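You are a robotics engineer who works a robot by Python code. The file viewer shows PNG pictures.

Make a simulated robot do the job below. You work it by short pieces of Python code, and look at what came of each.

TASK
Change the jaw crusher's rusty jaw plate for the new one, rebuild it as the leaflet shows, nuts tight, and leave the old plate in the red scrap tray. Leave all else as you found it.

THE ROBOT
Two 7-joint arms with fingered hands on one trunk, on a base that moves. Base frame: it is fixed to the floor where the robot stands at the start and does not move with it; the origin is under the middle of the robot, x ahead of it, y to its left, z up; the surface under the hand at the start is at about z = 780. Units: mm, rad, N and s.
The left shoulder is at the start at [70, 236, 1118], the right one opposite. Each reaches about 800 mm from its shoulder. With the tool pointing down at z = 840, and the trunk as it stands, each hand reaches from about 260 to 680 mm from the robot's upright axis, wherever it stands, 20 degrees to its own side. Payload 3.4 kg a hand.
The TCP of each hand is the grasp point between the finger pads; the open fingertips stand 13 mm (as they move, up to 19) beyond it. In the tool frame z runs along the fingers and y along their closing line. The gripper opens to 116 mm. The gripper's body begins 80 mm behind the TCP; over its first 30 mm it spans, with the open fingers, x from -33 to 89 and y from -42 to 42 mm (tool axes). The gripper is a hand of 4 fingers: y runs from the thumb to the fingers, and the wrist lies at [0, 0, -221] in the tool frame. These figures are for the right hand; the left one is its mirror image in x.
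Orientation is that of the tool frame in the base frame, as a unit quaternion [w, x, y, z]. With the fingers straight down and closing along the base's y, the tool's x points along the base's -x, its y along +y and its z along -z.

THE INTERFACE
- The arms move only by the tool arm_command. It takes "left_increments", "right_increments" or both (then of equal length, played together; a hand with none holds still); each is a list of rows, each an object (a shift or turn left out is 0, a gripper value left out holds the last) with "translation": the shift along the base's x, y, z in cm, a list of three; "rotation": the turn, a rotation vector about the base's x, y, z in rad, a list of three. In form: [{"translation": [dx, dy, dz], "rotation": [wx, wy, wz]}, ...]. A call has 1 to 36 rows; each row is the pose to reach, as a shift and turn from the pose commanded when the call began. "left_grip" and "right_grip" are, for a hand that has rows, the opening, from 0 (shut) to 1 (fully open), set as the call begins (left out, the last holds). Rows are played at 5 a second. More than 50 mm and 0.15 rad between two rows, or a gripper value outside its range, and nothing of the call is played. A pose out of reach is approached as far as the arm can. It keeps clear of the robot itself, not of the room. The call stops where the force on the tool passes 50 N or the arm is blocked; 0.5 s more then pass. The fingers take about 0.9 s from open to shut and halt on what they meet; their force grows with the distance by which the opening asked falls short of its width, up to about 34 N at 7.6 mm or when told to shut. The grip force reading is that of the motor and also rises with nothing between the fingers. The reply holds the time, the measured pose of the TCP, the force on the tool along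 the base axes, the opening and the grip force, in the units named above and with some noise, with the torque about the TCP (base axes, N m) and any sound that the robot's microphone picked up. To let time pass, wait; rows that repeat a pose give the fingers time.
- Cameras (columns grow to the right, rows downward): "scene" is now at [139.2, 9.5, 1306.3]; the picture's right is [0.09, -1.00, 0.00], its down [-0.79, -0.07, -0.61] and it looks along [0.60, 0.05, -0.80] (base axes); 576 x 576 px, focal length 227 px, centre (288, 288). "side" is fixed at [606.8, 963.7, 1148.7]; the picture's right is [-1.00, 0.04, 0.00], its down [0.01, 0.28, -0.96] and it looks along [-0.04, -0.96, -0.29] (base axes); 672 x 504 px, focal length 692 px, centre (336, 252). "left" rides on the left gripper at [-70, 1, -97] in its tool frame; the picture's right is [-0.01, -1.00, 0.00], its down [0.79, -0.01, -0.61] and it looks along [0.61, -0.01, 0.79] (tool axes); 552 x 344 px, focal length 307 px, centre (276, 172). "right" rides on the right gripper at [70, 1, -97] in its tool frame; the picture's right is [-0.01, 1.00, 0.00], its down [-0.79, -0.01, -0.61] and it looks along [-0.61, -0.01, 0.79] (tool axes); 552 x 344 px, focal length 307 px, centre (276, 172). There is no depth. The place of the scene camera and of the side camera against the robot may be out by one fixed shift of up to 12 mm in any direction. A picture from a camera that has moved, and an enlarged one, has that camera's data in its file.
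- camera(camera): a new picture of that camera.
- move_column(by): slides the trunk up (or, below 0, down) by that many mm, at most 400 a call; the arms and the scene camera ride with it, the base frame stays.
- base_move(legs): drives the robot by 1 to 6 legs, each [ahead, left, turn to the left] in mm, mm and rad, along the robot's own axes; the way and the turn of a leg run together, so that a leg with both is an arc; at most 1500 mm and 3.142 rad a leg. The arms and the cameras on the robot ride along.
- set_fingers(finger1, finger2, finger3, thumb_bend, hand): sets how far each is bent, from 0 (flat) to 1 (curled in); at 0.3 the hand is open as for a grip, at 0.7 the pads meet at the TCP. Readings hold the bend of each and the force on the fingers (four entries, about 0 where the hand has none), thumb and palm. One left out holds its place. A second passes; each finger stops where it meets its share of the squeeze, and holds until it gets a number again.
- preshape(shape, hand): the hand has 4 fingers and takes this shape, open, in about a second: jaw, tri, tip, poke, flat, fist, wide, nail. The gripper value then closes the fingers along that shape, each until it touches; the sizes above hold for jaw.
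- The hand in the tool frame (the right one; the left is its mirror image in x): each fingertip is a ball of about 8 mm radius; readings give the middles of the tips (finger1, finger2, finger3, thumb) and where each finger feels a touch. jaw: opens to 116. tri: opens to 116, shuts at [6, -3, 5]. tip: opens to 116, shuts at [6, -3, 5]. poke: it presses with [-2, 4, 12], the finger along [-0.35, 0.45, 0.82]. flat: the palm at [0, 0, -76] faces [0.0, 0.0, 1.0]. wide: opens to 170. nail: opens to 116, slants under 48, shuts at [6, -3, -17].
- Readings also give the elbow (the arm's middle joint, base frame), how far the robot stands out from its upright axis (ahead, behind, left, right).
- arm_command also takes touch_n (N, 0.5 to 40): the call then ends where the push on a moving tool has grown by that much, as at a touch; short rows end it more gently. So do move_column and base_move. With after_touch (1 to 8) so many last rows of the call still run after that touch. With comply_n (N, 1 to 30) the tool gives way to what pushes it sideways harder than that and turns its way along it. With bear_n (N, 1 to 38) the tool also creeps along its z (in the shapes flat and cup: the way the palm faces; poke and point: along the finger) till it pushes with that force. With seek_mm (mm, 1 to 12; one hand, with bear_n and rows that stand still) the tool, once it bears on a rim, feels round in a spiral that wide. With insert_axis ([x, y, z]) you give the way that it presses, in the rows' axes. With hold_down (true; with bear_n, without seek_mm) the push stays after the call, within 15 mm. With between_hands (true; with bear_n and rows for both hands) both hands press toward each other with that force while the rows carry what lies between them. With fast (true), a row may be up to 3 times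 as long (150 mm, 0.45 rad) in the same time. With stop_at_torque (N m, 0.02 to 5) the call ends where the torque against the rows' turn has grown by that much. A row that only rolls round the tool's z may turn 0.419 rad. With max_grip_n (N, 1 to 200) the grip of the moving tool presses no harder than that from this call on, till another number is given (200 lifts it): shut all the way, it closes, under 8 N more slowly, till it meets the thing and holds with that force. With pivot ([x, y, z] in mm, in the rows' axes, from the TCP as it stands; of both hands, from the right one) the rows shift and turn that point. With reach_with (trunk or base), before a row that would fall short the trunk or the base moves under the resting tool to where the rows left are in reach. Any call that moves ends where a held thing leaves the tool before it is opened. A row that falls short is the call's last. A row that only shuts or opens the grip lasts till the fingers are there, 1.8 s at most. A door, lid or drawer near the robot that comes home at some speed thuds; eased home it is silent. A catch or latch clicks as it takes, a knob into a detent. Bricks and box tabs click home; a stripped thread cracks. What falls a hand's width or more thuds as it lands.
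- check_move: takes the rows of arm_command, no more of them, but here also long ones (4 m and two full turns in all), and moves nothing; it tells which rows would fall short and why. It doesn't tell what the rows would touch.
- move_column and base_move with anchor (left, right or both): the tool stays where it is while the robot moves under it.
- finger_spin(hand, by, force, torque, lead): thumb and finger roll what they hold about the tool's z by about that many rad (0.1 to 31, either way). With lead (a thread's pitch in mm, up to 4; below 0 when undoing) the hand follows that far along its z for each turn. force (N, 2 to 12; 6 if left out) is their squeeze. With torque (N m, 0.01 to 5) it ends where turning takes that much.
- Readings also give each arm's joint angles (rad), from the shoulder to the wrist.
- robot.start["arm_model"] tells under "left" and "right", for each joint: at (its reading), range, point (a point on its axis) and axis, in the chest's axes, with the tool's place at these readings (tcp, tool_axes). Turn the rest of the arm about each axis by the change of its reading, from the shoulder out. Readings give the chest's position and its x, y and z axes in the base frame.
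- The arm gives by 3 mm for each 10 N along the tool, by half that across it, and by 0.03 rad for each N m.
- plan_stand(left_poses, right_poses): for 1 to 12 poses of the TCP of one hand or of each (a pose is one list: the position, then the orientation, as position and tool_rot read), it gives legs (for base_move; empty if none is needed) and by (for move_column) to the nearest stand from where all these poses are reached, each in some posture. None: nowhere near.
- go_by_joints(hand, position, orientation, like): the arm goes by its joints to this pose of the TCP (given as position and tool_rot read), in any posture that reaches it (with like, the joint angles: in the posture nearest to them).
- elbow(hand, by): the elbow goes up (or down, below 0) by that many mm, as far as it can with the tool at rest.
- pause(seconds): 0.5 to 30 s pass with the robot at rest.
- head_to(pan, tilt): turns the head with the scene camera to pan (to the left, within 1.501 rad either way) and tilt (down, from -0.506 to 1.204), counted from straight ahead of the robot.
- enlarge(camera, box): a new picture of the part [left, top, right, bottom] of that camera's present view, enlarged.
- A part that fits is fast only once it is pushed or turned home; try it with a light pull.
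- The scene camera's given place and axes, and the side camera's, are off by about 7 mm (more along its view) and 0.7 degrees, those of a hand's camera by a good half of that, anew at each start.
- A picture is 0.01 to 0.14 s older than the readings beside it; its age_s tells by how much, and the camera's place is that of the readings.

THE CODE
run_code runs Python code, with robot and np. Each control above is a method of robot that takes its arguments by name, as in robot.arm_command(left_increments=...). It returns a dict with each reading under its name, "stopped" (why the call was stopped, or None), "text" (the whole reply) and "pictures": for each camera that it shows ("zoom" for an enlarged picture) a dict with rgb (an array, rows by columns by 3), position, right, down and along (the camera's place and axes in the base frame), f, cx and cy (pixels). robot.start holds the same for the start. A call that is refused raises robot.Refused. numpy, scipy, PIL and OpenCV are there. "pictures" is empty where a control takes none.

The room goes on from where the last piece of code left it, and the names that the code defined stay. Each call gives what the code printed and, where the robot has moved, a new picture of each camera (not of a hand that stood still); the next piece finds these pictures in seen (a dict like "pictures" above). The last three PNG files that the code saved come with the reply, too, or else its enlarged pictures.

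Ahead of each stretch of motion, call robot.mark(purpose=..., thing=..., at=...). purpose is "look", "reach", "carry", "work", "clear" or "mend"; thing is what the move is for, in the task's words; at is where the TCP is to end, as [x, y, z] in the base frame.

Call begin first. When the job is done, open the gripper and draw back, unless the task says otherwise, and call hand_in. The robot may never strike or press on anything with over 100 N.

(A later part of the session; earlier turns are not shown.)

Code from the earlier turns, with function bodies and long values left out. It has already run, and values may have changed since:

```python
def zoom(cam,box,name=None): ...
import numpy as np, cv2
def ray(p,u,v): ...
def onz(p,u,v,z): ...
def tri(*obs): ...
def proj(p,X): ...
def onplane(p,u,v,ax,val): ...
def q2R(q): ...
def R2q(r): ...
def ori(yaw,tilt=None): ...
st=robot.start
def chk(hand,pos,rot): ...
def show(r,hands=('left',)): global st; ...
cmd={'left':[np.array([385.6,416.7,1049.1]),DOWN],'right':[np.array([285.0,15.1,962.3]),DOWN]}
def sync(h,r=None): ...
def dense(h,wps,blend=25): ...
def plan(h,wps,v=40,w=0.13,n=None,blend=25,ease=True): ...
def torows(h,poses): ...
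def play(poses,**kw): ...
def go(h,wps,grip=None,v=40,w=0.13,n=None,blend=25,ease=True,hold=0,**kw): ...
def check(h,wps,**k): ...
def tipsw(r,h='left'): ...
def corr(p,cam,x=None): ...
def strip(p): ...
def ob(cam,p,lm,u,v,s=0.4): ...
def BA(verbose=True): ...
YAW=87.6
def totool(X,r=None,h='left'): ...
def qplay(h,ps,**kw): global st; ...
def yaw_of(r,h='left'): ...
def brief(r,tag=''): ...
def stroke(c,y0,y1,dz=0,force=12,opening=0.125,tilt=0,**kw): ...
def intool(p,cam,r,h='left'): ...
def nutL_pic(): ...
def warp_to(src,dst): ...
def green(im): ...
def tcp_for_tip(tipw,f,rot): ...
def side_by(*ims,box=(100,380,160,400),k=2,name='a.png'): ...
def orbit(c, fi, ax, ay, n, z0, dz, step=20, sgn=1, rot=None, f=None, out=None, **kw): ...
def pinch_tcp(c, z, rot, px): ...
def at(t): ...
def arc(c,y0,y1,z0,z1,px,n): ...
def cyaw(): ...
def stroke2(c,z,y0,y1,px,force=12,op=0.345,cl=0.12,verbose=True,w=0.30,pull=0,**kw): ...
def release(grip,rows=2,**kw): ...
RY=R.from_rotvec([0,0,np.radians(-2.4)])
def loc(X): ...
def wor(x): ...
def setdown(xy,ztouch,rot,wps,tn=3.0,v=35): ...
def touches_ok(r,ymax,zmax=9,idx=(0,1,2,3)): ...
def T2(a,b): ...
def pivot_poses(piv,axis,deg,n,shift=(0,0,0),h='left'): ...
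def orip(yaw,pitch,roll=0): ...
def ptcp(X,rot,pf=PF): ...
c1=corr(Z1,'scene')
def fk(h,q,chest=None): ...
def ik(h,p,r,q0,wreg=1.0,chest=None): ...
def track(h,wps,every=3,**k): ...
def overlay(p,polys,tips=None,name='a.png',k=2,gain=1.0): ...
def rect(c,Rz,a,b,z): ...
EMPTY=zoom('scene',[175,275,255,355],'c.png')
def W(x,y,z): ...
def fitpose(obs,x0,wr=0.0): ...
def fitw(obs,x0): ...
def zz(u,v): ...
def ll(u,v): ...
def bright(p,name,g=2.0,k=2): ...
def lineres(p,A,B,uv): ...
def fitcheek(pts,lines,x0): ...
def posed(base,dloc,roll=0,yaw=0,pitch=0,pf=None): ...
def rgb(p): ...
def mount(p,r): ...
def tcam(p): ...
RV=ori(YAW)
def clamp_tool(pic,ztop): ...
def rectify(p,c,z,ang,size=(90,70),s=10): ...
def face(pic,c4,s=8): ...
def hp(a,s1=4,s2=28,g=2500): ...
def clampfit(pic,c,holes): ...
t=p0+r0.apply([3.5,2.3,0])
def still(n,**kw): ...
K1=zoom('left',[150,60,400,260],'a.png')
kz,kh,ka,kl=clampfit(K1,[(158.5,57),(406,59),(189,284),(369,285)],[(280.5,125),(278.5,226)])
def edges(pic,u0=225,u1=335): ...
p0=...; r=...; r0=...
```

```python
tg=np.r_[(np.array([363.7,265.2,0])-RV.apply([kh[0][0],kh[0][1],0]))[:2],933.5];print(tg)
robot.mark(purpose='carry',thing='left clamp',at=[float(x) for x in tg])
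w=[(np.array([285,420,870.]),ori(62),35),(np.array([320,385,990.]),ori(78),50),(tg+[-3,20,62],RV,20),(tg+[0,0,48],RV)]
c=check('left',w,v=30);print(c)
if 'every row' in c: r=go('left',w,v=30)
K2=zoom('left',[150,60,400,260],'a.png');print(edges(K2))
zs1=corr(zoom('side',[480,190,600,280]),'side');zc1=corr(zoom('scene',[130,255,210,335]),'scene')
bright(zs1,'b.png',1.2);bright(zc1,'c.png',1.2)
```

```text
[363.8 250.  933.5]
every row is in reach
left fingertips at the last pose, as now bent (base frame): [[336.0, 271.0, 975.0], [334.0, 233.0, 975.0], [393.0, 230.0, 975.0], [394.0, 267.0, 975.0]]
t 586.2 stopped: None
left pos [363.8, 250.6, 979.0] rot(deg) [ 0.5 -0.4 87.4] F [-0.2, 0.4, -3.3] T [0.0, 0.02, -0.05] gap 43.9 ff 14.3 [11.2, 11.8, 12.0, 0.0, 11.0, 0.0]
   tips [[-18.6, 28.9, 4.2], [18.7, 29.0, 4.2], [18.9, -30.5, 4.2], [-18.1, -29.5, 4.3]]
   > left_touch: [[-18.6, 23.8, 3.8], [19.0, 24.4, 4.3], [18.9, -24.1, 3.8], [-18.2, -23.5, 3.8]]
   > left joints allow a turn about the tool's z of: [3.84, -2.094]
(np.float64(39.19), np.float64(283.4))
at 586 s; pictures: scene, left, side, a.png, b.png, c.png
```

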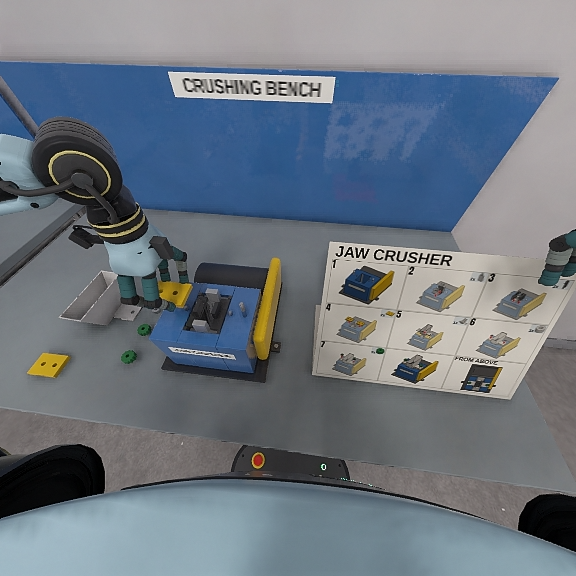

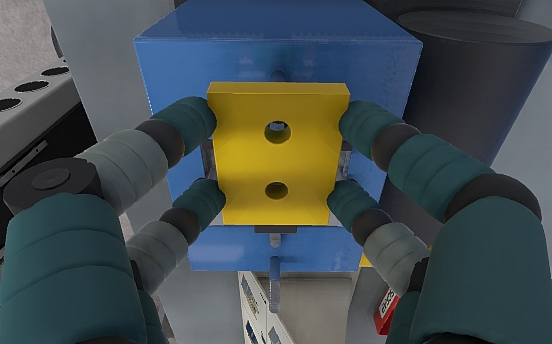

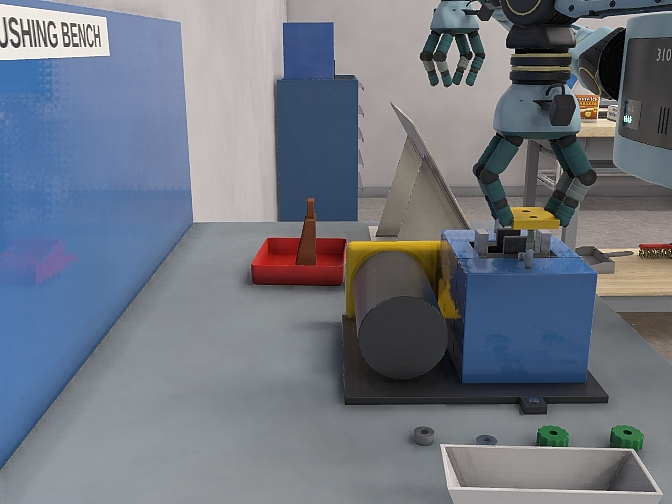

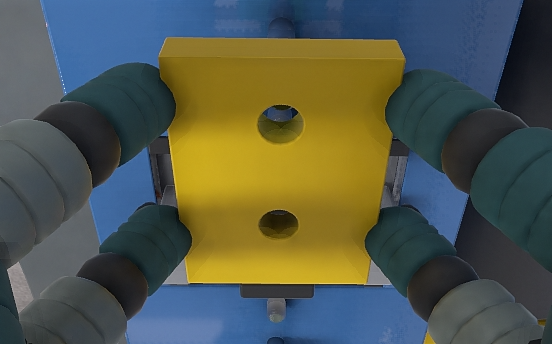

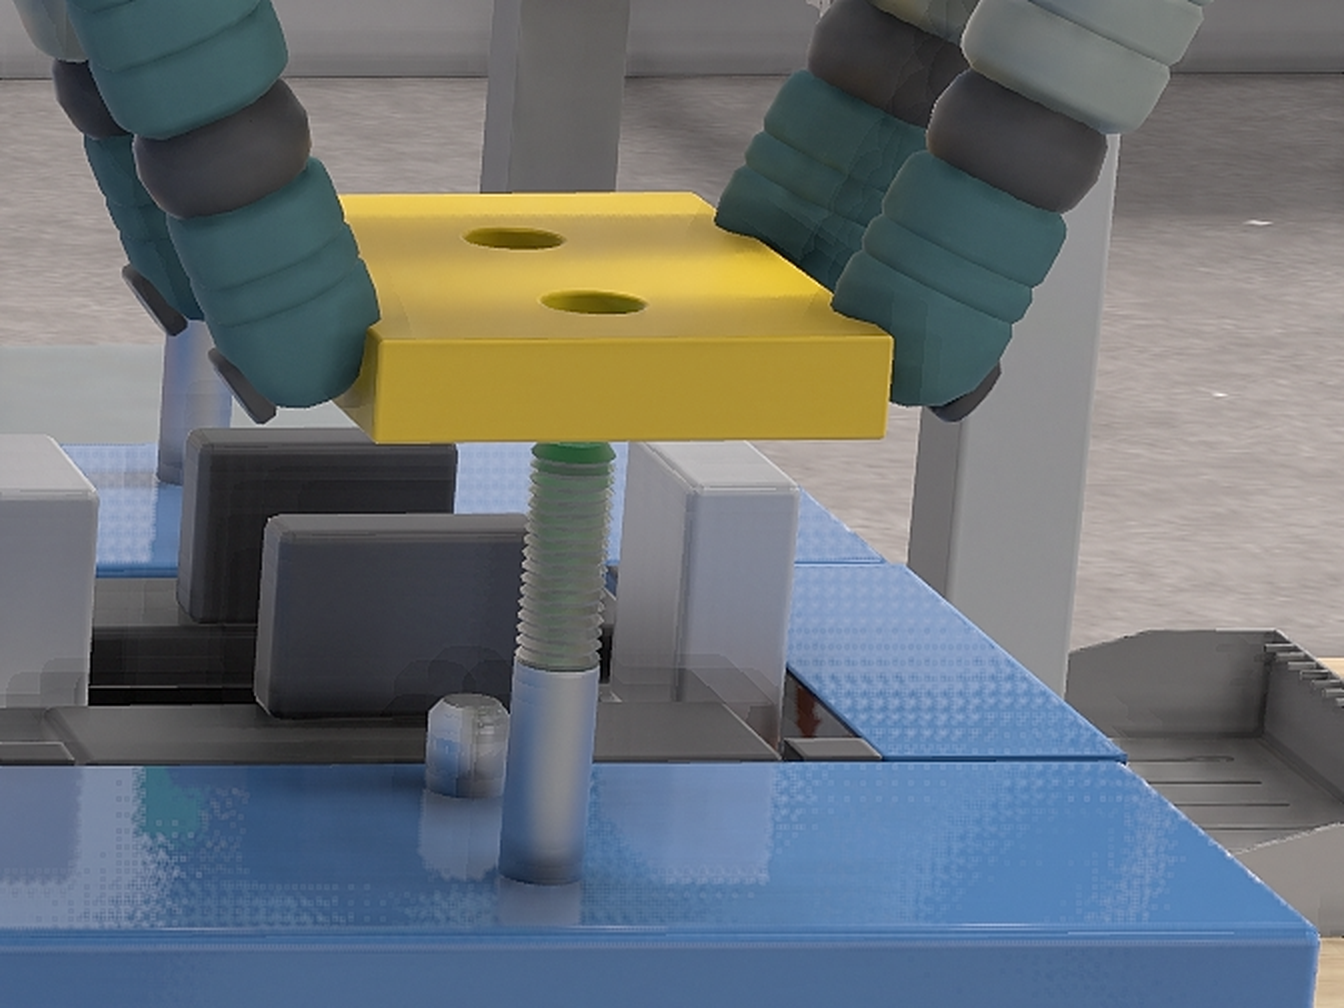

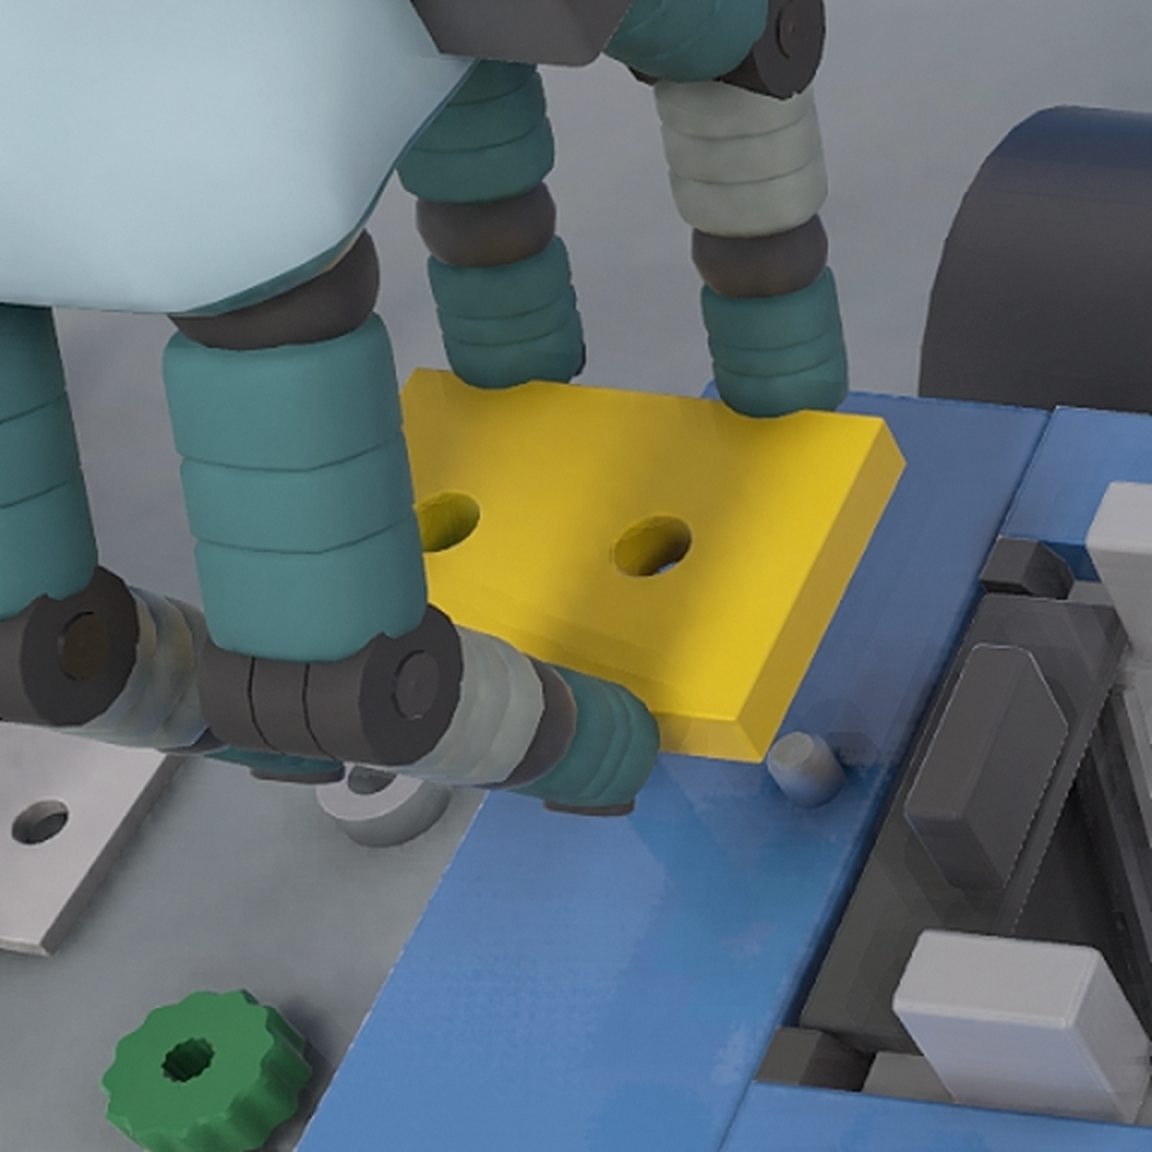

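```python
hp_,e=tri((zs1,*zz(515,238)),(zc1,*zz(651,546)));print('pin hole',loc(hp_),e)
hs_,e=tri((zs1,*zz(594,302)),(zc1,*zz(441,522)));print('stud hole',loc(hs_),e)
pn,e=tri((zs1,*zz(469,701)),(zc1,*zz(795,750)));print('pin top',loc(pn),e)
print('stud base',loc(onplane(zs1,*zz(541,871),1,264.5)),'stud near top',loc(onplane(zs1,*zz(572,463),1,264.5)))
print('hand cam stud base',onz(tcam(K2),281,31,st['left_position'][2]-919), 'R pin',onz(tcam(K2),277,317,st['left_position'][2]-928))
```

```text
pin hole [ -0.3  46.9 975.5] [0.1, 0.1]
stud hole [ -0.2  74.7 975.9] [0.0, 0.0]
pin top [  0.2  46.1 927.9] [0.3, 0.3]
stud base [  0.2  74.  919.2] stud near top [  0.4  74.  959.9]
hand cam stud base [-13.5  -0.1  60. ] R pin [105.2  -0.4  51. ]
at 586 s; pictures: none, as the robot has not moved
```

```python
p0,r0=cmd['left'];a=p0+RY.apply([0.5,-0.7,0])
r=go('left',[(a+[0,0,-2],r0,1),(a+[0,0,-52],r0)],v=4,ease=False,touch_n=3.5)
K2=zoom('left',[150,60,400,260],'a.png');print(edges(K2))
zs1=corr(zoom('side',[480,200,600,290],'b.png'),'side')
```

```text
t 588.5 stopped: stopped in row 9 (left hand): the force on the tool changed by as much as was asked; the commanded pose now lies on the row's line, as far along as the tool got
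left pos [365.3, 248.3, 953.9] rot(deg) [ 0.5 -0.3 87.4] F [-0.5, -0.2, -0.2] T [0.03, 0.01, 0.02] gap 44.2 ff 14.2 [12.1, 12.2, 12.3, 0.1, 11.4, 0.1]
   tips [[-18.6, 28.9, 4.2], [18.7, 29.0, 4.2], [18.9, -30.5, 4.2], [-18.1, -29.5, 4.3]]
   > left_touch: [[-18.5, 23.6, 3.4], [18.8, 23.7, 3.4], [18.8, -23.8, 3.8], [-16.8, -24.5, 3.7]]
   > left joints allow a turn about the tool's z of: [3.84, -2.094]
   > stopped in row 9 (left hand): the force on the tool changed by as much as was asked; the commanded pose now lies on the row's line, as far along as the tool got
(np.float64(39.16), np.float64(283.31))
at 588 s; pictures: scene, left, side, a.png, b.png
```

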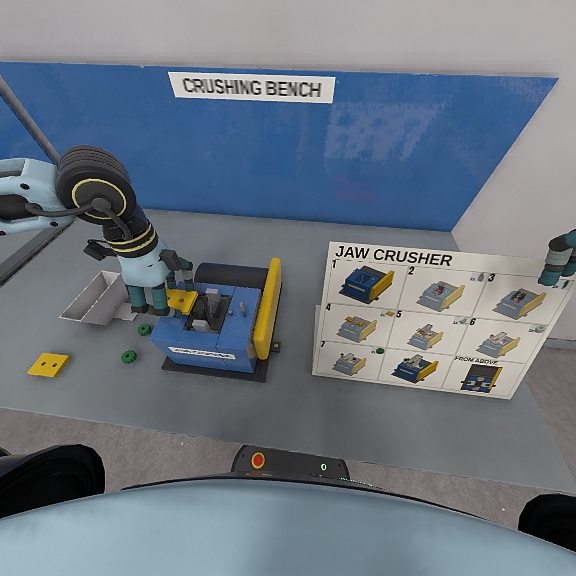

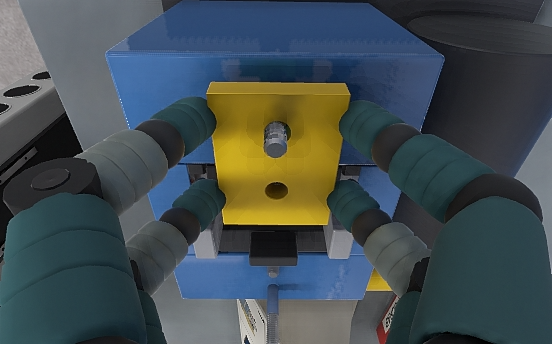

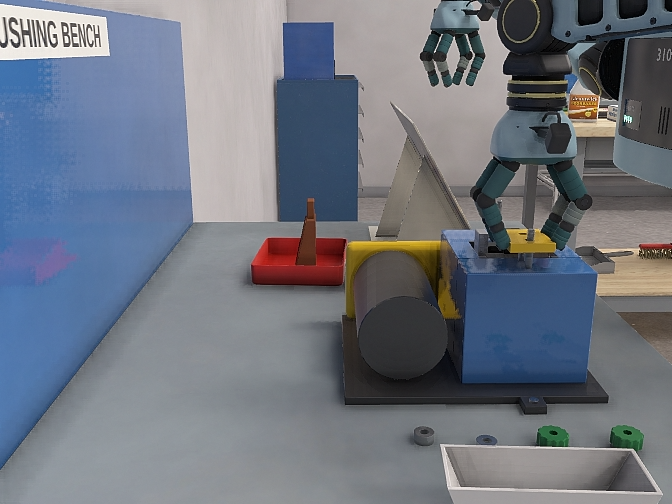

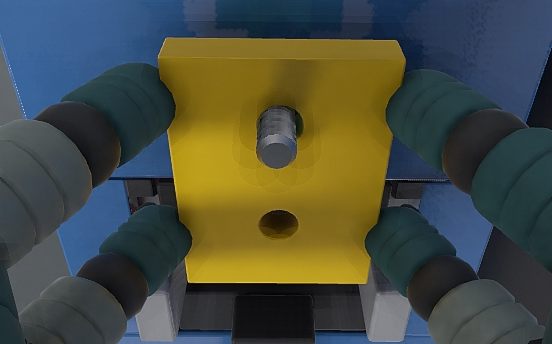

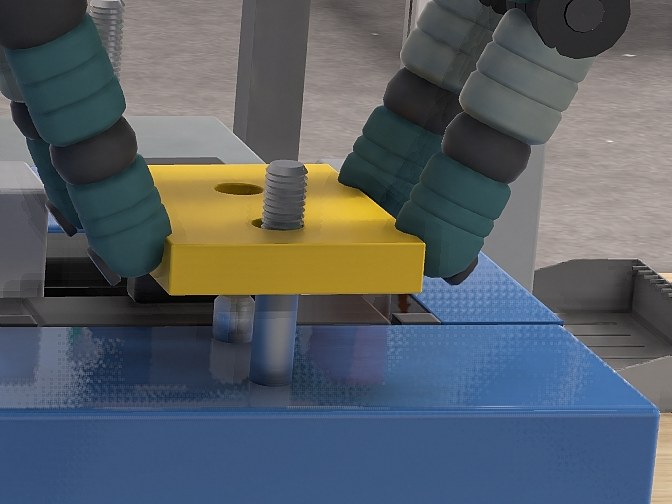

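```python
p0,r0=cmd['left'];a=p0+RY.apply([-1.0,0.7,0])
ps=[(a+[0,0,1.0],r0),(a+[0,0,0.3],r0)]+[(a+[0,0,-d],r0) for d in(2,5,8.5,12,15,18,20.5,23,25)]
r=play({'left':ps},touch_n=5)
K2=zoom('left',[150,60,400,260],'a.png');print(edges(K2))
zs1=corr(zoom('side',[480,200,600,290],'b.png'),'side')
```

```text
t 591.3 stopped: stopped in row 11 (left hand): the force on the tool changed by as much as was asked; the commanded pose now lies on the row's line, as far along as the tool got
left pos [364.1, 249.8, 934.4] rot(deg) [ 0.1 -0.1 87.6] F [-0.6, 1.3, -0.7] T [-0.03, -0.04, -0.01] gap 44.3 ff 14.2 [11.6, 12.5, 13.8, 0.0, 11.6, 0.1]
   tips [[-18.6, 28.9, 4.2], [18.7, 29.0, 4.2], [18.9, -30.5, 4.2], [-18.3, -29.8, 4.3]]
   > left_touch: [[-18.7, 23.7, 4.3], [18.7, 23.8, 4.2], [19.5, -25.4, 4.4], [-17.9, -24.4, 4.1]]
   > left joints allow a turn about the tool's z of: [3.84, -2.094]
   > stopped in row 11 (left hand): the force on the tool changed by as much as was asked; the commanded pose now lies on the row's line, as far along as the tool got
(np.float64(39.04), np.float64(283.85))
at 591 s; pictures: scene, left, side, a.png, b.png
```

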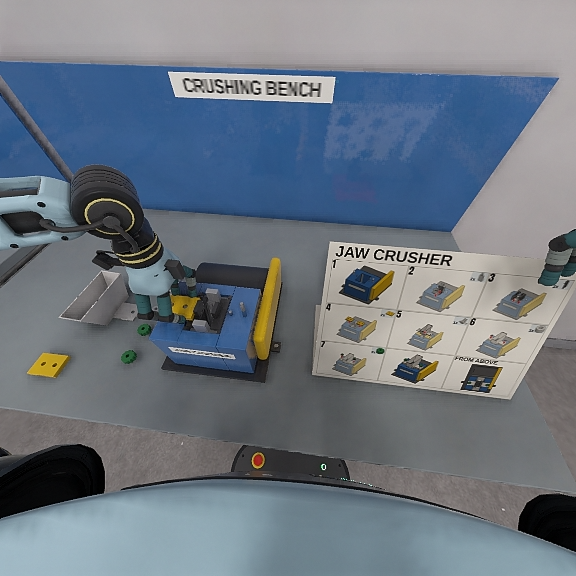

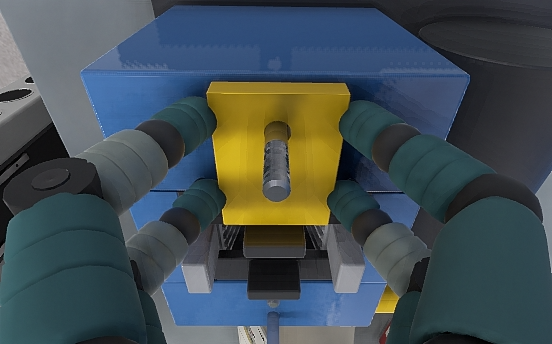

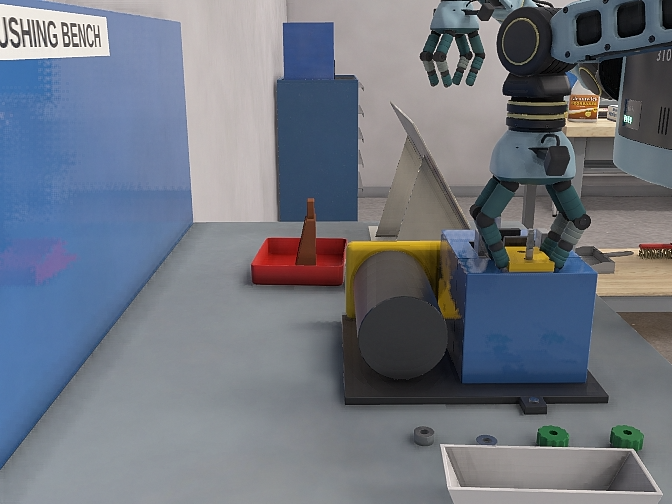

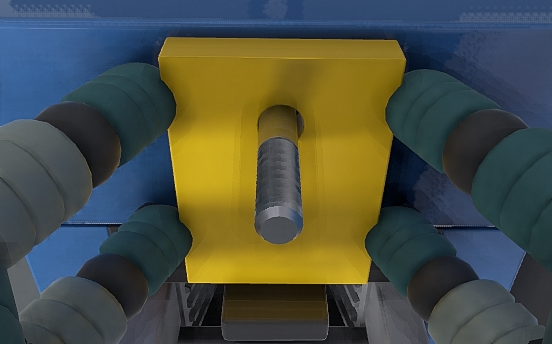

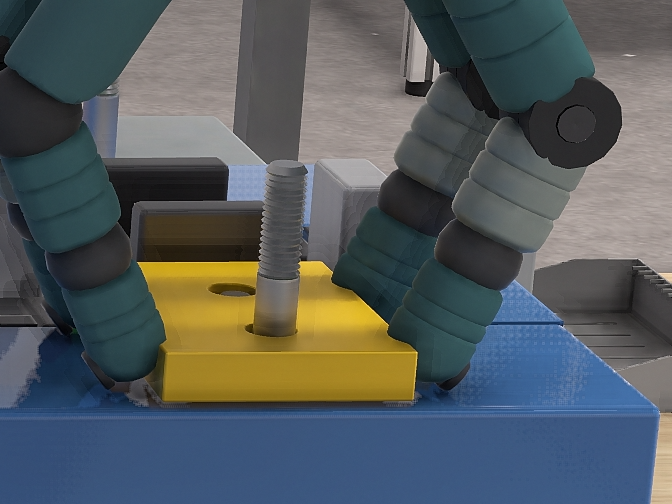

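```python
robot.mark(purpose='clear',thing='left clamp',at=[362,255,990])
p0,r0=cmd['left']
r=qplay('left',[(p0+[0,0,0.5],r0)]*2,left_grip=0.49);brief(r)
if max(r['left_finger forces'])>1.5: r=release(0.49,1)
gK=np.array([269.2,572.6,793.]);RK=ori(88.0)
w=[(p0+[0,0,56],r0,22),(np.array([325,420,975.]),RV,70),(gK+[2,-8,85],RK,35),(gK+[0,0,19],RK)]
c=check('left',w+[(gK,RK)]);print(c)
if 'every row' in c:
    robot.mark(purpose='reach',thing='right clamp',at=[float(x) for x in gK])
    r=go('left',w,v=38)
    K3=zoom('left',[150,40,400,240],'a.png');zoom('scene',[150,275,230,355],'b.png')
```

```text
t 592.5 [364.  249.6 934.8] yaw 87.5 F [0.6, 0.2, 0.6] T [-0.03, 0.0, 0.02] gap 56.5 [0.1, 0.0, 0.0, 0.1, 0.1, 0.0]   
every row is in reach
left fingertips at the last pose, as now bent (base frame): [[233.0, 594.0, 787.0], [232.0, 556.0, 788.0], [304.0, 553.0, 788.0], [306.0, 590.0, 788.0]]
t 596.0 stopped: None
left pos [267.4, 574.2, 811.3] rot(deg) [-0.1  0.1 87.9] F [-0.9, 0.3, 0.2] T [0.03, 0.0, 0.01] gap 56.8 ff 0.0 [0.0, 0.0, 0.0, 0.0, 0.0, 0.0]
   tips [[-18.8, 36.1, 5.3], [19.1, 36.1, 3.9], [18.4, -36.0, 4.7], [-17.1, -37.0, 4.1]]
   > left joints allow a turn about the tool's z of: [2.618, -3.491]
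at 596 s; pictures: scene, left, side, a.png, b.png
```

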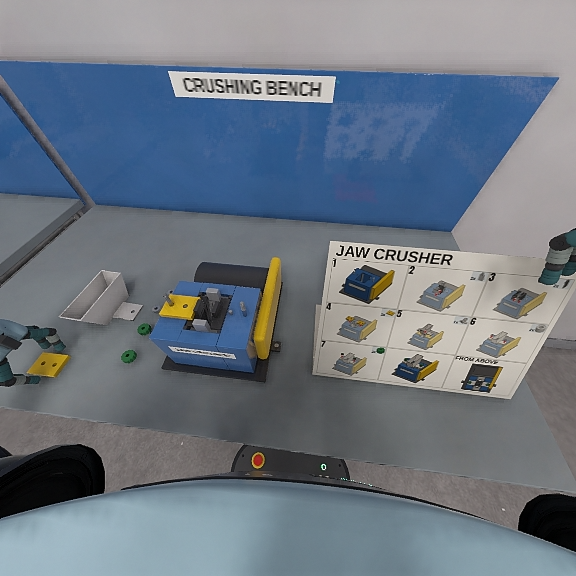

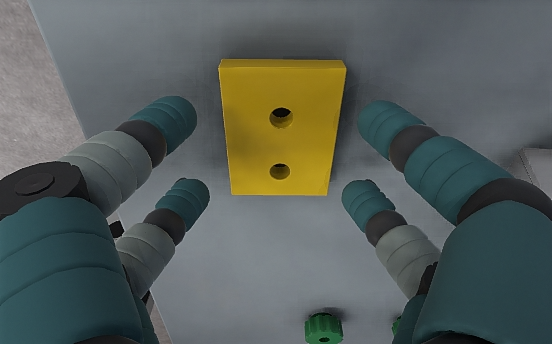

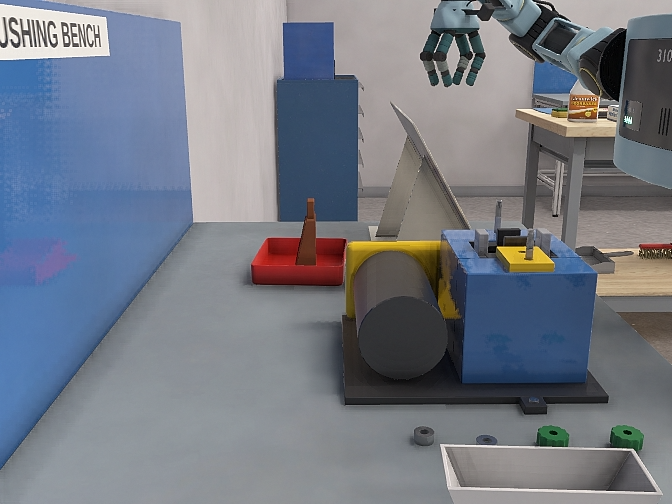

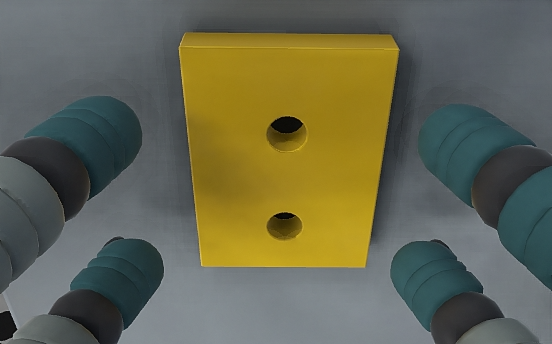

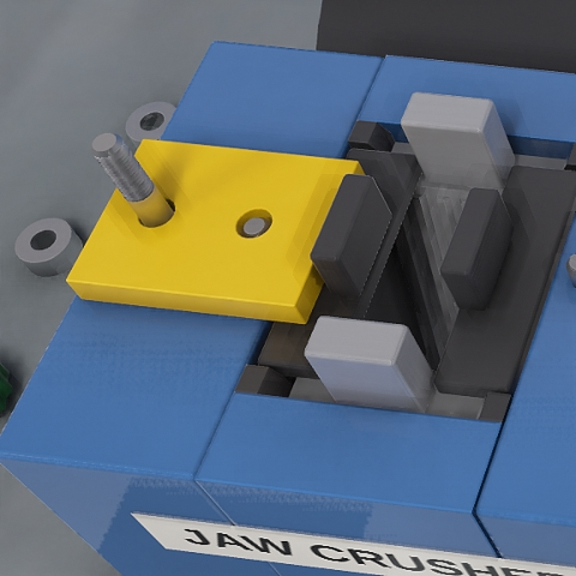

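```python
z3,h3,a3,l3=clampfit(K3,[(179,47),(399,50),(201,266),(366,268)],[(286.5,134),(284.5,226)]);print(z3,h3,a3,l3)
p0,r0=cmd['left'];t=p0+r0.apply([h3[1][0]-15.0,(h3[0][1]+h3[1][1])/2-0.5,0]);t[2]=p0[2]-(z3-5.5);print(t)
r=go('left',[(t+[0,0,9],r0,3),(t,r0)],v=6)
r=still(4,bear_n=4)
if r['left_contact_force'][2]>2:
    r=still(3,bear_n=4,left_grip=0.3,max_grip_n=14)
K1=zoom('left',[150,50,400,250],'a.png');print(edges(K1))
```

```text
20.8 [array([-11.8,  -0.9,  20.8]), array([15.7, -1.1, 20.8])] -0.1 62.5
[270.7 571.8 796.7]
t 597.4 stopped: None
left pos [270.0, 572.9, 797.0] rot(deg) [-0.1  0.1 87.9] F [0.4, -0.4, 0.0] T [0.01, -0.01, -0.02] gap 56.8 ff 0.1 [0.0, 0.0, 0.1, 0.0, 0.0, 0.0]
   tips [[-18.8, 36.1, 5.3], [19.1, 36.1, 3.9], [18.4, -36.0, 4.7], [-17.1, -37.0, 4.1]]
   > left joints allow a turn about the tool's z of: [2.793, -3.491]
t 598.4 stopped: None
left pos [270.1, 572.4, 792.5] rot(deg) [-0.1  0.  87.9] F [0.3, 0.7, 3.5] T [0.0, 0.03, -0.02] gap 56.8 ff 0.0 [1.9, 0.1, 1.1, 0.0, 0.0, 0.0]
   tips [[-18.5, 36.2, 3.6], [19.1, 36.1, 3.9], [18.4, -36.0, 4.7], [-17.1, -37.0, 4.1]]
   > left_mean force: [0.15, -0.02, 0.57]
   > left_touch: [[-18.3, 40.0, 12.9], -, [19.4, -40.4, 13.3], -]
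   > right_mean force: [-0.19, -0.06, 0.02]
   > left joints allow a turn about the tool's z of: [2.793, -3.491]
t 599.4 stopped: None
left pos [270.0, 572.1, 792.4] rot(deg) [-0.1  0.1 87.9] F [0.4, -0.1, 3.4] T [-0.03, 0.03, 0.03] gap 44.6 ff 14.2 [12.2, 11.3, 12.7, 0.0, 10.4, 0.0]
   tips [[-19.5, 28.7, 3.0], [18.9, 29.1, 5.1], [19.1, -29.6, 4.3], [-18.5, -28.7, 3.5]]
   > left_mean force: [-0.11, 0.36, 3.49]
   > left_touch: [[-18.9, 24.8, 6.1], [18.3, 23.4, 5.5], [18.3, -26.1, 6.3], [-17.4, -23.9, 4.2]]
   > right_mean force: [0.03, 0.35, 0.23]
   > left joints allow a turn about the tool's z of: [2.793, -3.491]
(np.float64(35.13), np.float64(290.03))
at 599 s; pictures: scene, left, side, a.png
```

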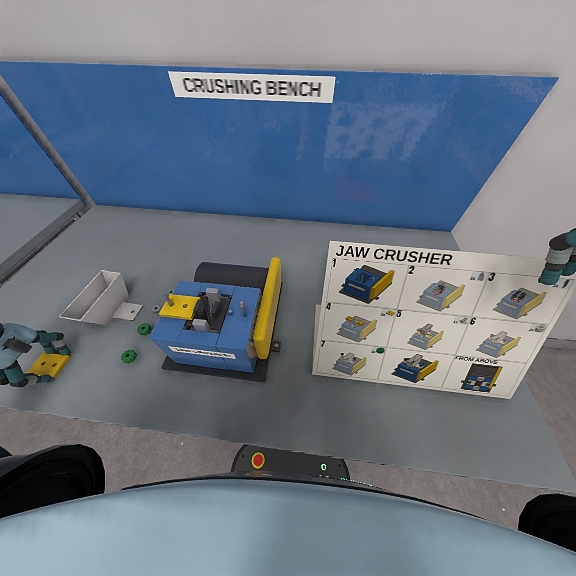

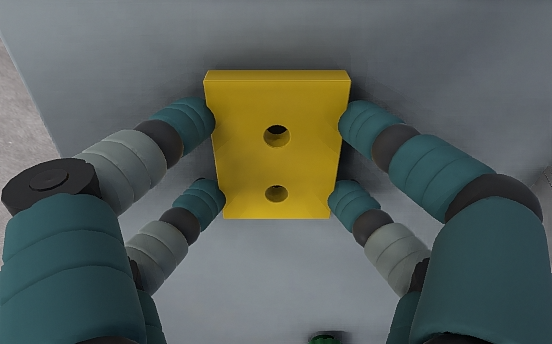

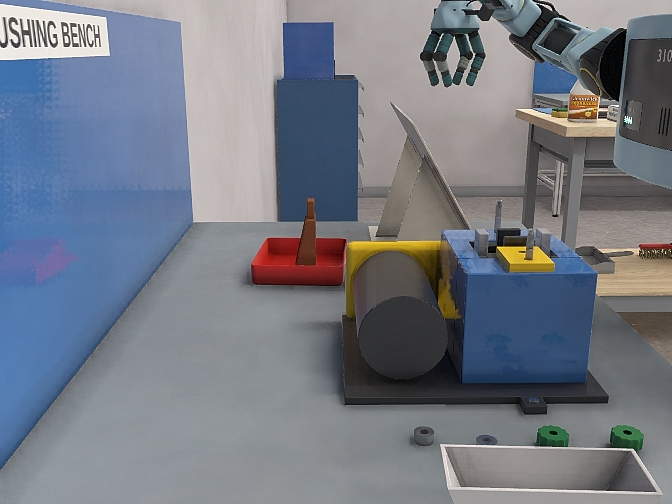

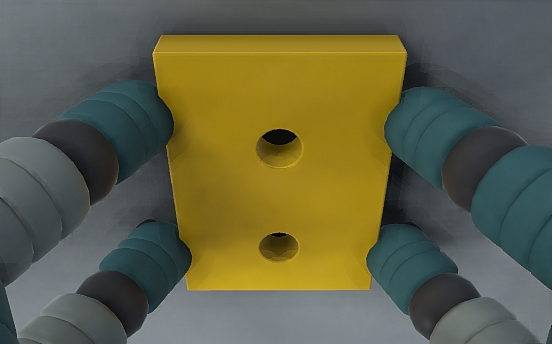

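```python
kz,kh,ka,kl=clampfit(K1,[(152.5,53),(406.5,53),(188,290),(369.5,290)],[(279.3,148.5),(279,247.5)]);print(kz,kh,ka,kl)
RK=ori(YAW+ka)
tg=np.r_[(np.array([358.0,117.2,0])-RK.apply([kh[1][0],kh[1][1],0]))[:2],933.5];print(tg)
if kz<4.2:
    robot.mark(purpose='carry',thing='right clamp',at=[float(x) for x in tg])
    p0,r0=cmd['left']
    r=go('left',[(p0+[1,-2,26],r0)],v=10)
    e0=edges(K1);e1=edges(zoom('left',[150,50,400,250]));print(e0,e1)
    if max(abs(np.array(e0)-e1))<1.5:
        w=[(np.array([285,530,900.]),RK,50),(np.array([330,400,1003.]),RK,60),(tg+[0,25,66],RK,20),(tg+[0,0,49],RK)]
        c=check('left',w,v=30);print(c)
        if 'every row' in c: r=go('left',w,v=32)
        K2=zoom('left',[150,50,400,250],'a.png');print(edges(K2))
        zs1=corr(zoom('side',[450,160,570,250]),'side');zc1=corr(zoom('scene',[190,260,270,340]),'scene')
        bright(zs1,'b.png',1.2);bright(zc1,'c.png',1.2)
```

```text
3.9 [array([-13.3,   1. ,   3.9]), array([14.5,  0.6,  3.9])] -0.8 63.0
[359.4 131.6 933.5]
t 601.0 stopped: None
left pos [269.8, 571.6, 814.7] rot(deg) [-0.1  0.1 87.9] F [0.4, 0.5, -2.2] T [0.0, -0.04, 0.02] gap 44.4 ff 14.3 [10.4, 11.2, 11.1, 0.0, 10.5, 0.0]
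   tips [[-19.5, 28.7, 3.0], [18.9, 29.1, 5.1], [19.1, -29.6, 4.3], [-18.5, -28.7, 3.5]]
   > left_touch: [[-18.6, 24.1, 4.0], [19.0, 24.2, 3.9], [19.0, -24.4, 4.6], [-17.3, -24.2, 4.0]]
   > left joints allow a turn about the tool's z of: [2.793, -3.491]
(np.float64(35.13), np.float64(290.03)) (np.float64(34.99), np.float64(289.8))
every row is in reach
left fingertips at the last pose, as now bent (base frame): [[331.0, 152.0, 977.0], [328.0, 115.0, 977.0], [387.0, 111.0, 977.0], [388.0, 148.0, 977.0]]
t 605.3 stopped: None
left pos [355.5, 130.1, 981.1] rot(deg) [ 0.1 -0.3 86.8] F [0.7, 1.0, -1.6] T [0.0, 0.02, -0.01] gap 44.0 ff 14.4 [10.2, 11.0, 11.0, 0.0, 10.3, 0.0]
   tips [[-19.5, 28.7, 3.0], [18.9, 29.1, 5.1], [19.2, -28.6, 4.1], [-18.5, -28.7, 3.5]]
   > left_touch: [[-18.9, 23.5, 4.0], [19.5, 23.7, 3.4], [18.2, -24.1, 3.8], [-17.4, -24.1, 4.0]]
   > left joints allow a turn about the tool's z of: [4.189, -1.92]
(np.float64(35.38), np.float64(290.28))
at 605 s; pictures: scene, left, side, a.png, b.png, c.png
```

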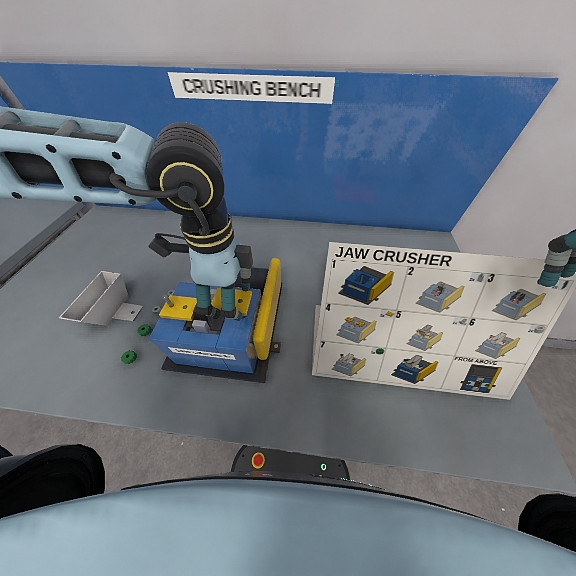

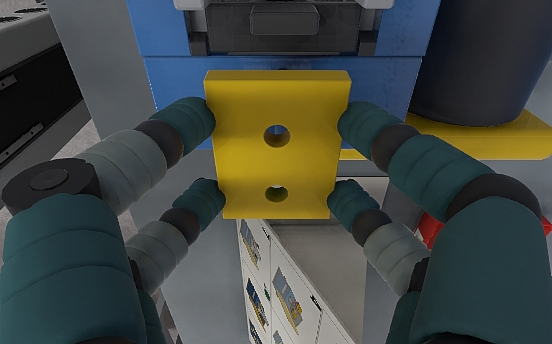

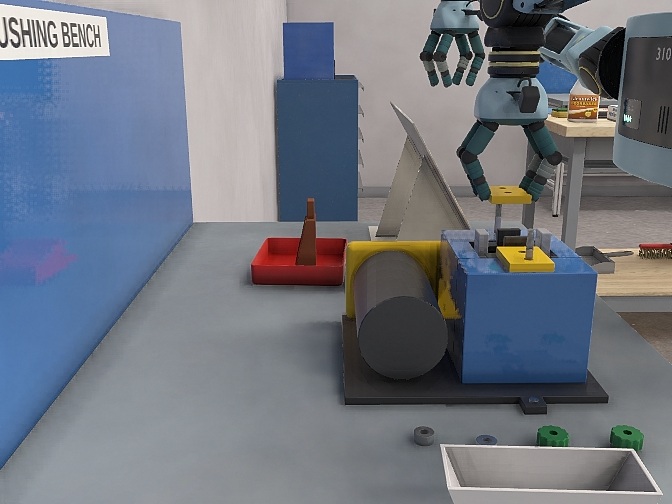

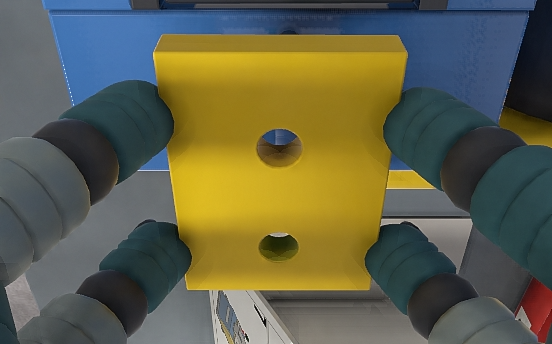

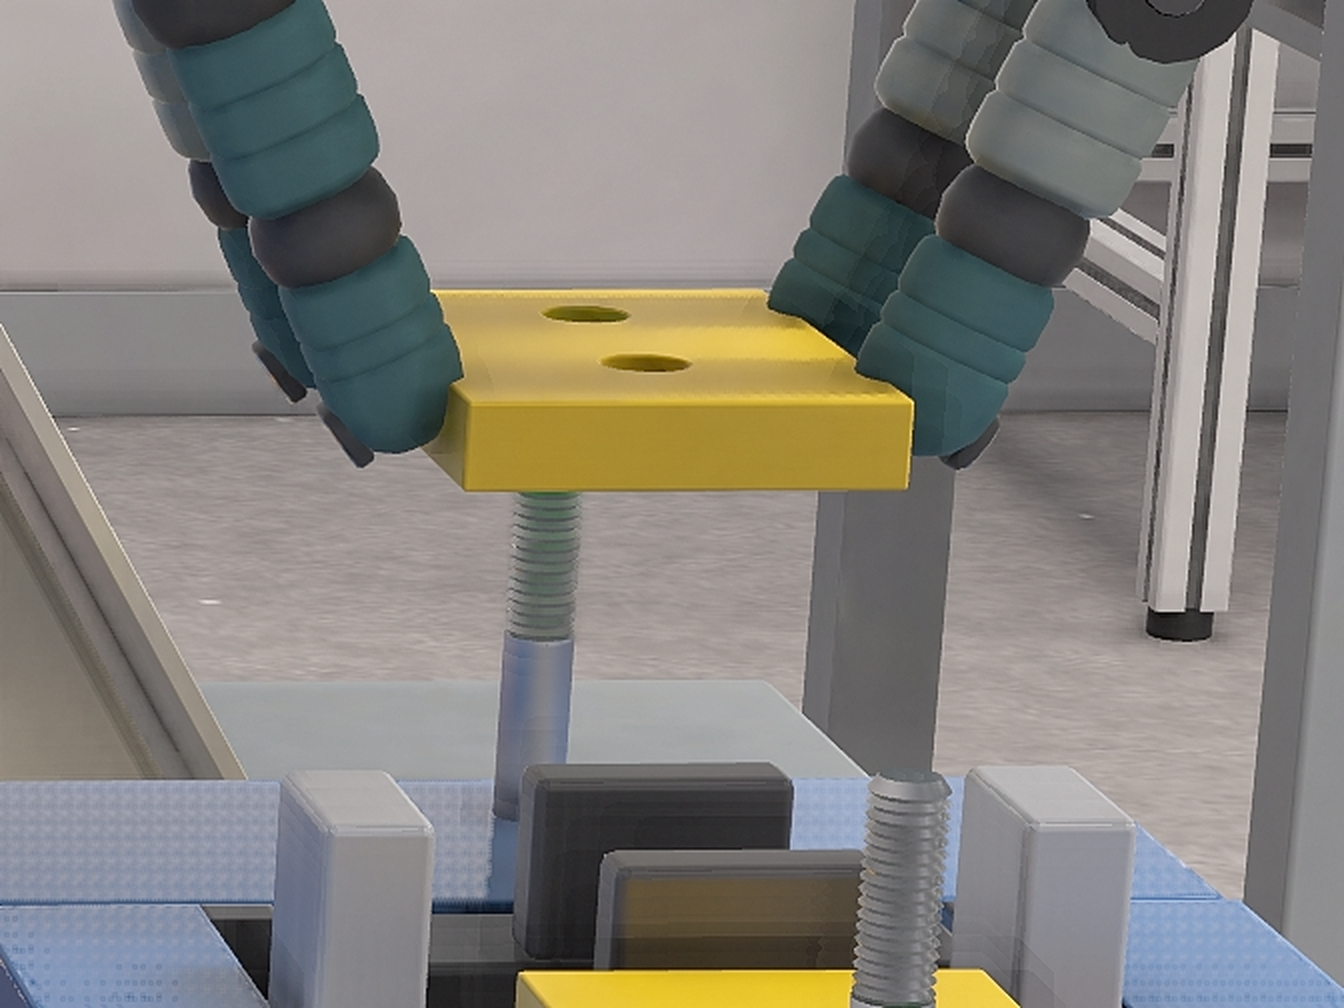

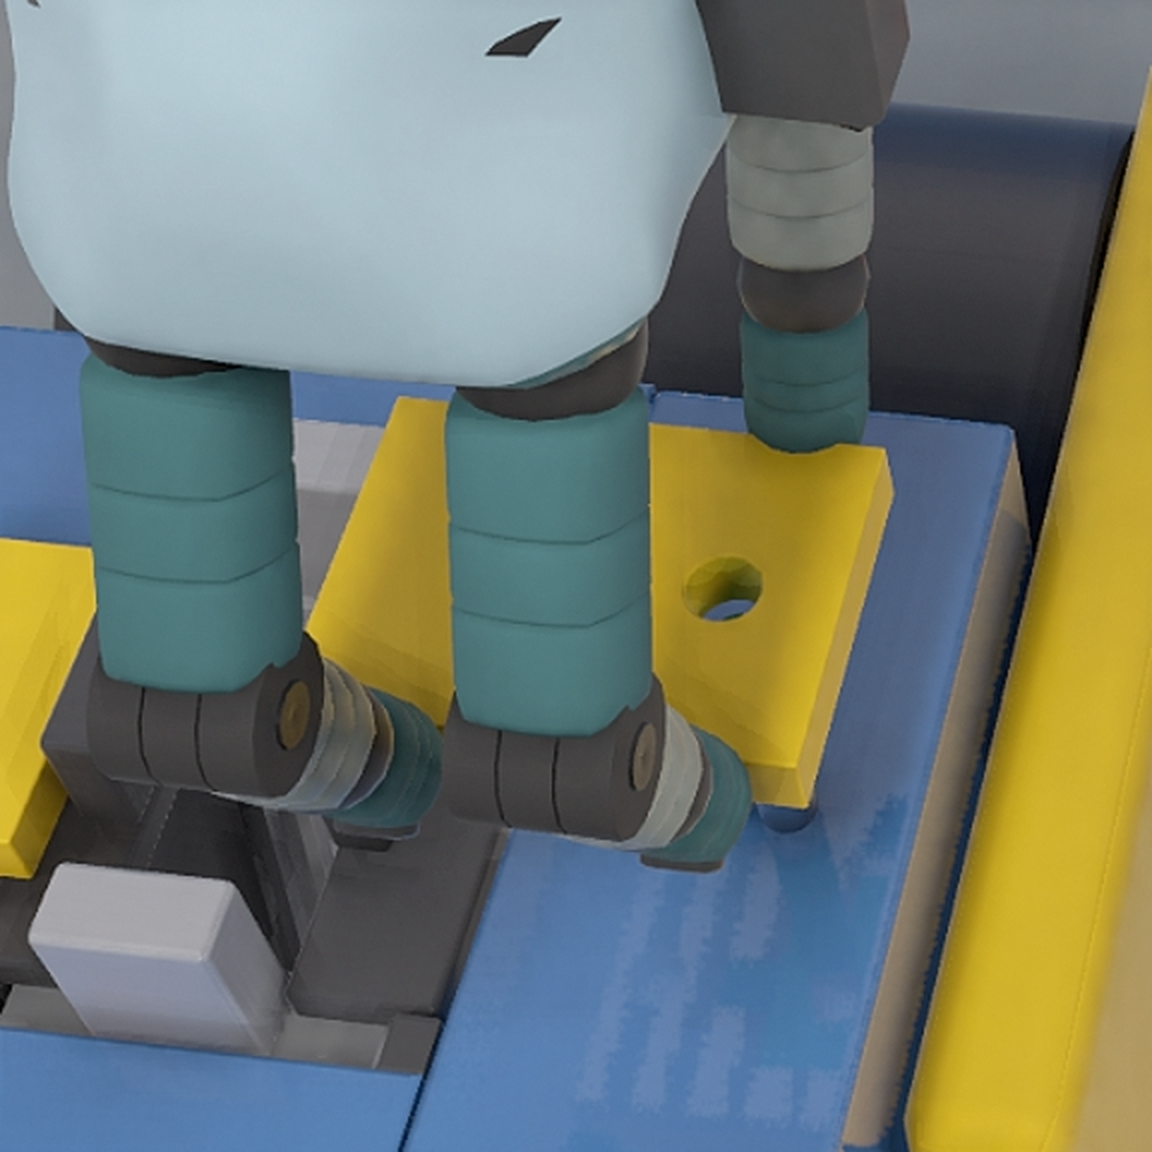

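```python
hs_,e=tri((zs1,*zz(586,314)),(zc1,*zz(722,589)));print('stud hole',loc(hs_),e)
print('pin hole',loc(onz(zs1,*zz(646,363),hs_[2])),loc(onplane(zs1,*zz(646,363),1,hs_[1]+27.9)))
print('stud',loc(onplane(zs1,*zz(547,505),1,116.7)),loc(onplane(zs1,*zz(536,680),1,116.7)), 'base scene',loc(onz(zc1,*zz(786,806),919)))
for nm,p,uv in (('Z1',c1,(443,196)),('EMPTY',corr(EMPTY,'scene'),(480,208))): print(nm,'stud top',loc(onz(p,*uv,962)))
print('corners',[loc(onz(zc1,*zz(*uv),hs_[2])) for uv in((399,397),(885,449),(798,768))])
```

```text
stud hole [ -3.  -74.9 976.9] [0.3, 0.3]
pin hole [ -3.1 -48.3 976.9] [ -2.8 -46.9 977.2]
stud [  0.4 -73.9 955.2] [  0.3 -74.  934.8] base scene [  0.  -72.9 919. ]
Z1 stud top [ -0.1 -73.8 962. ]
EMPTY stud top [ -0.2 -74.1 962. ]
corners [array([ 20.7, -26.3, 976.9]), array([ 20. , -89.9, 976.9]), array([-27.2, -90. , 976.9])]
at 605 s; pictures: none, as the robot has not moved
```

```python
p0,r0=cmd['left'];a=p0+RY.apply([3.0,0.9,0])
ps=[(a+[-0.6,0,-1],r0)]+[(a+[0,0,-d],r0) for d in(2.5,5,8,12,16,20,23.5,27,30.5,34,38,42,45.5,48,50.5,53)]
r=play({'left':ps},touch_n=4)
K2=zoom('left',[150,50,400,250],'a.png');print(edges(K2))
zs1=corr(zoom('side',[450,190,570,280],'b.png'),'side')
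```

```text
t 606.9 stopped: stopped in row 6 (left hand): the force on the tool changed by as much as was asked; the commanded pose now lies on the row's line, as far along as the tool got
left pos [361.8, 130.8, 976.0] rot(deg) [ 0.1  0.  86.9] F [0.0, 0.3, -0.4] T [-0.03, 0.03, 0.02] gap 44.0 ff 13.9 [10.6, 11.9, 12.0, 0.1, 10.4, 0.0]
   tips [[-19.5, 28.7, 3.0], [18.9, 29.1, 5.1], [19.2, -28.6, 4.1], [-18.5, -28.7, 3.5]]
   > left_touch: [[-19.2, 22.9, 3.6], [19.0, 24.1, 4.2], [19.0, -23.7, 4.0], [-17.8, -24.2, 5.0]]
   > left joints allow a turn about the tool's z of: [4.189, -1.92]
   > stopped in row 6 (left hand): the force on the tool changed by as much as was asked; the commanded pose now lies on the row's line, as far along as the tool got
(np.float64(35.41), np.float64(292.0))
at 607 s; pictures: scene, left, side, a.png, b.png
```

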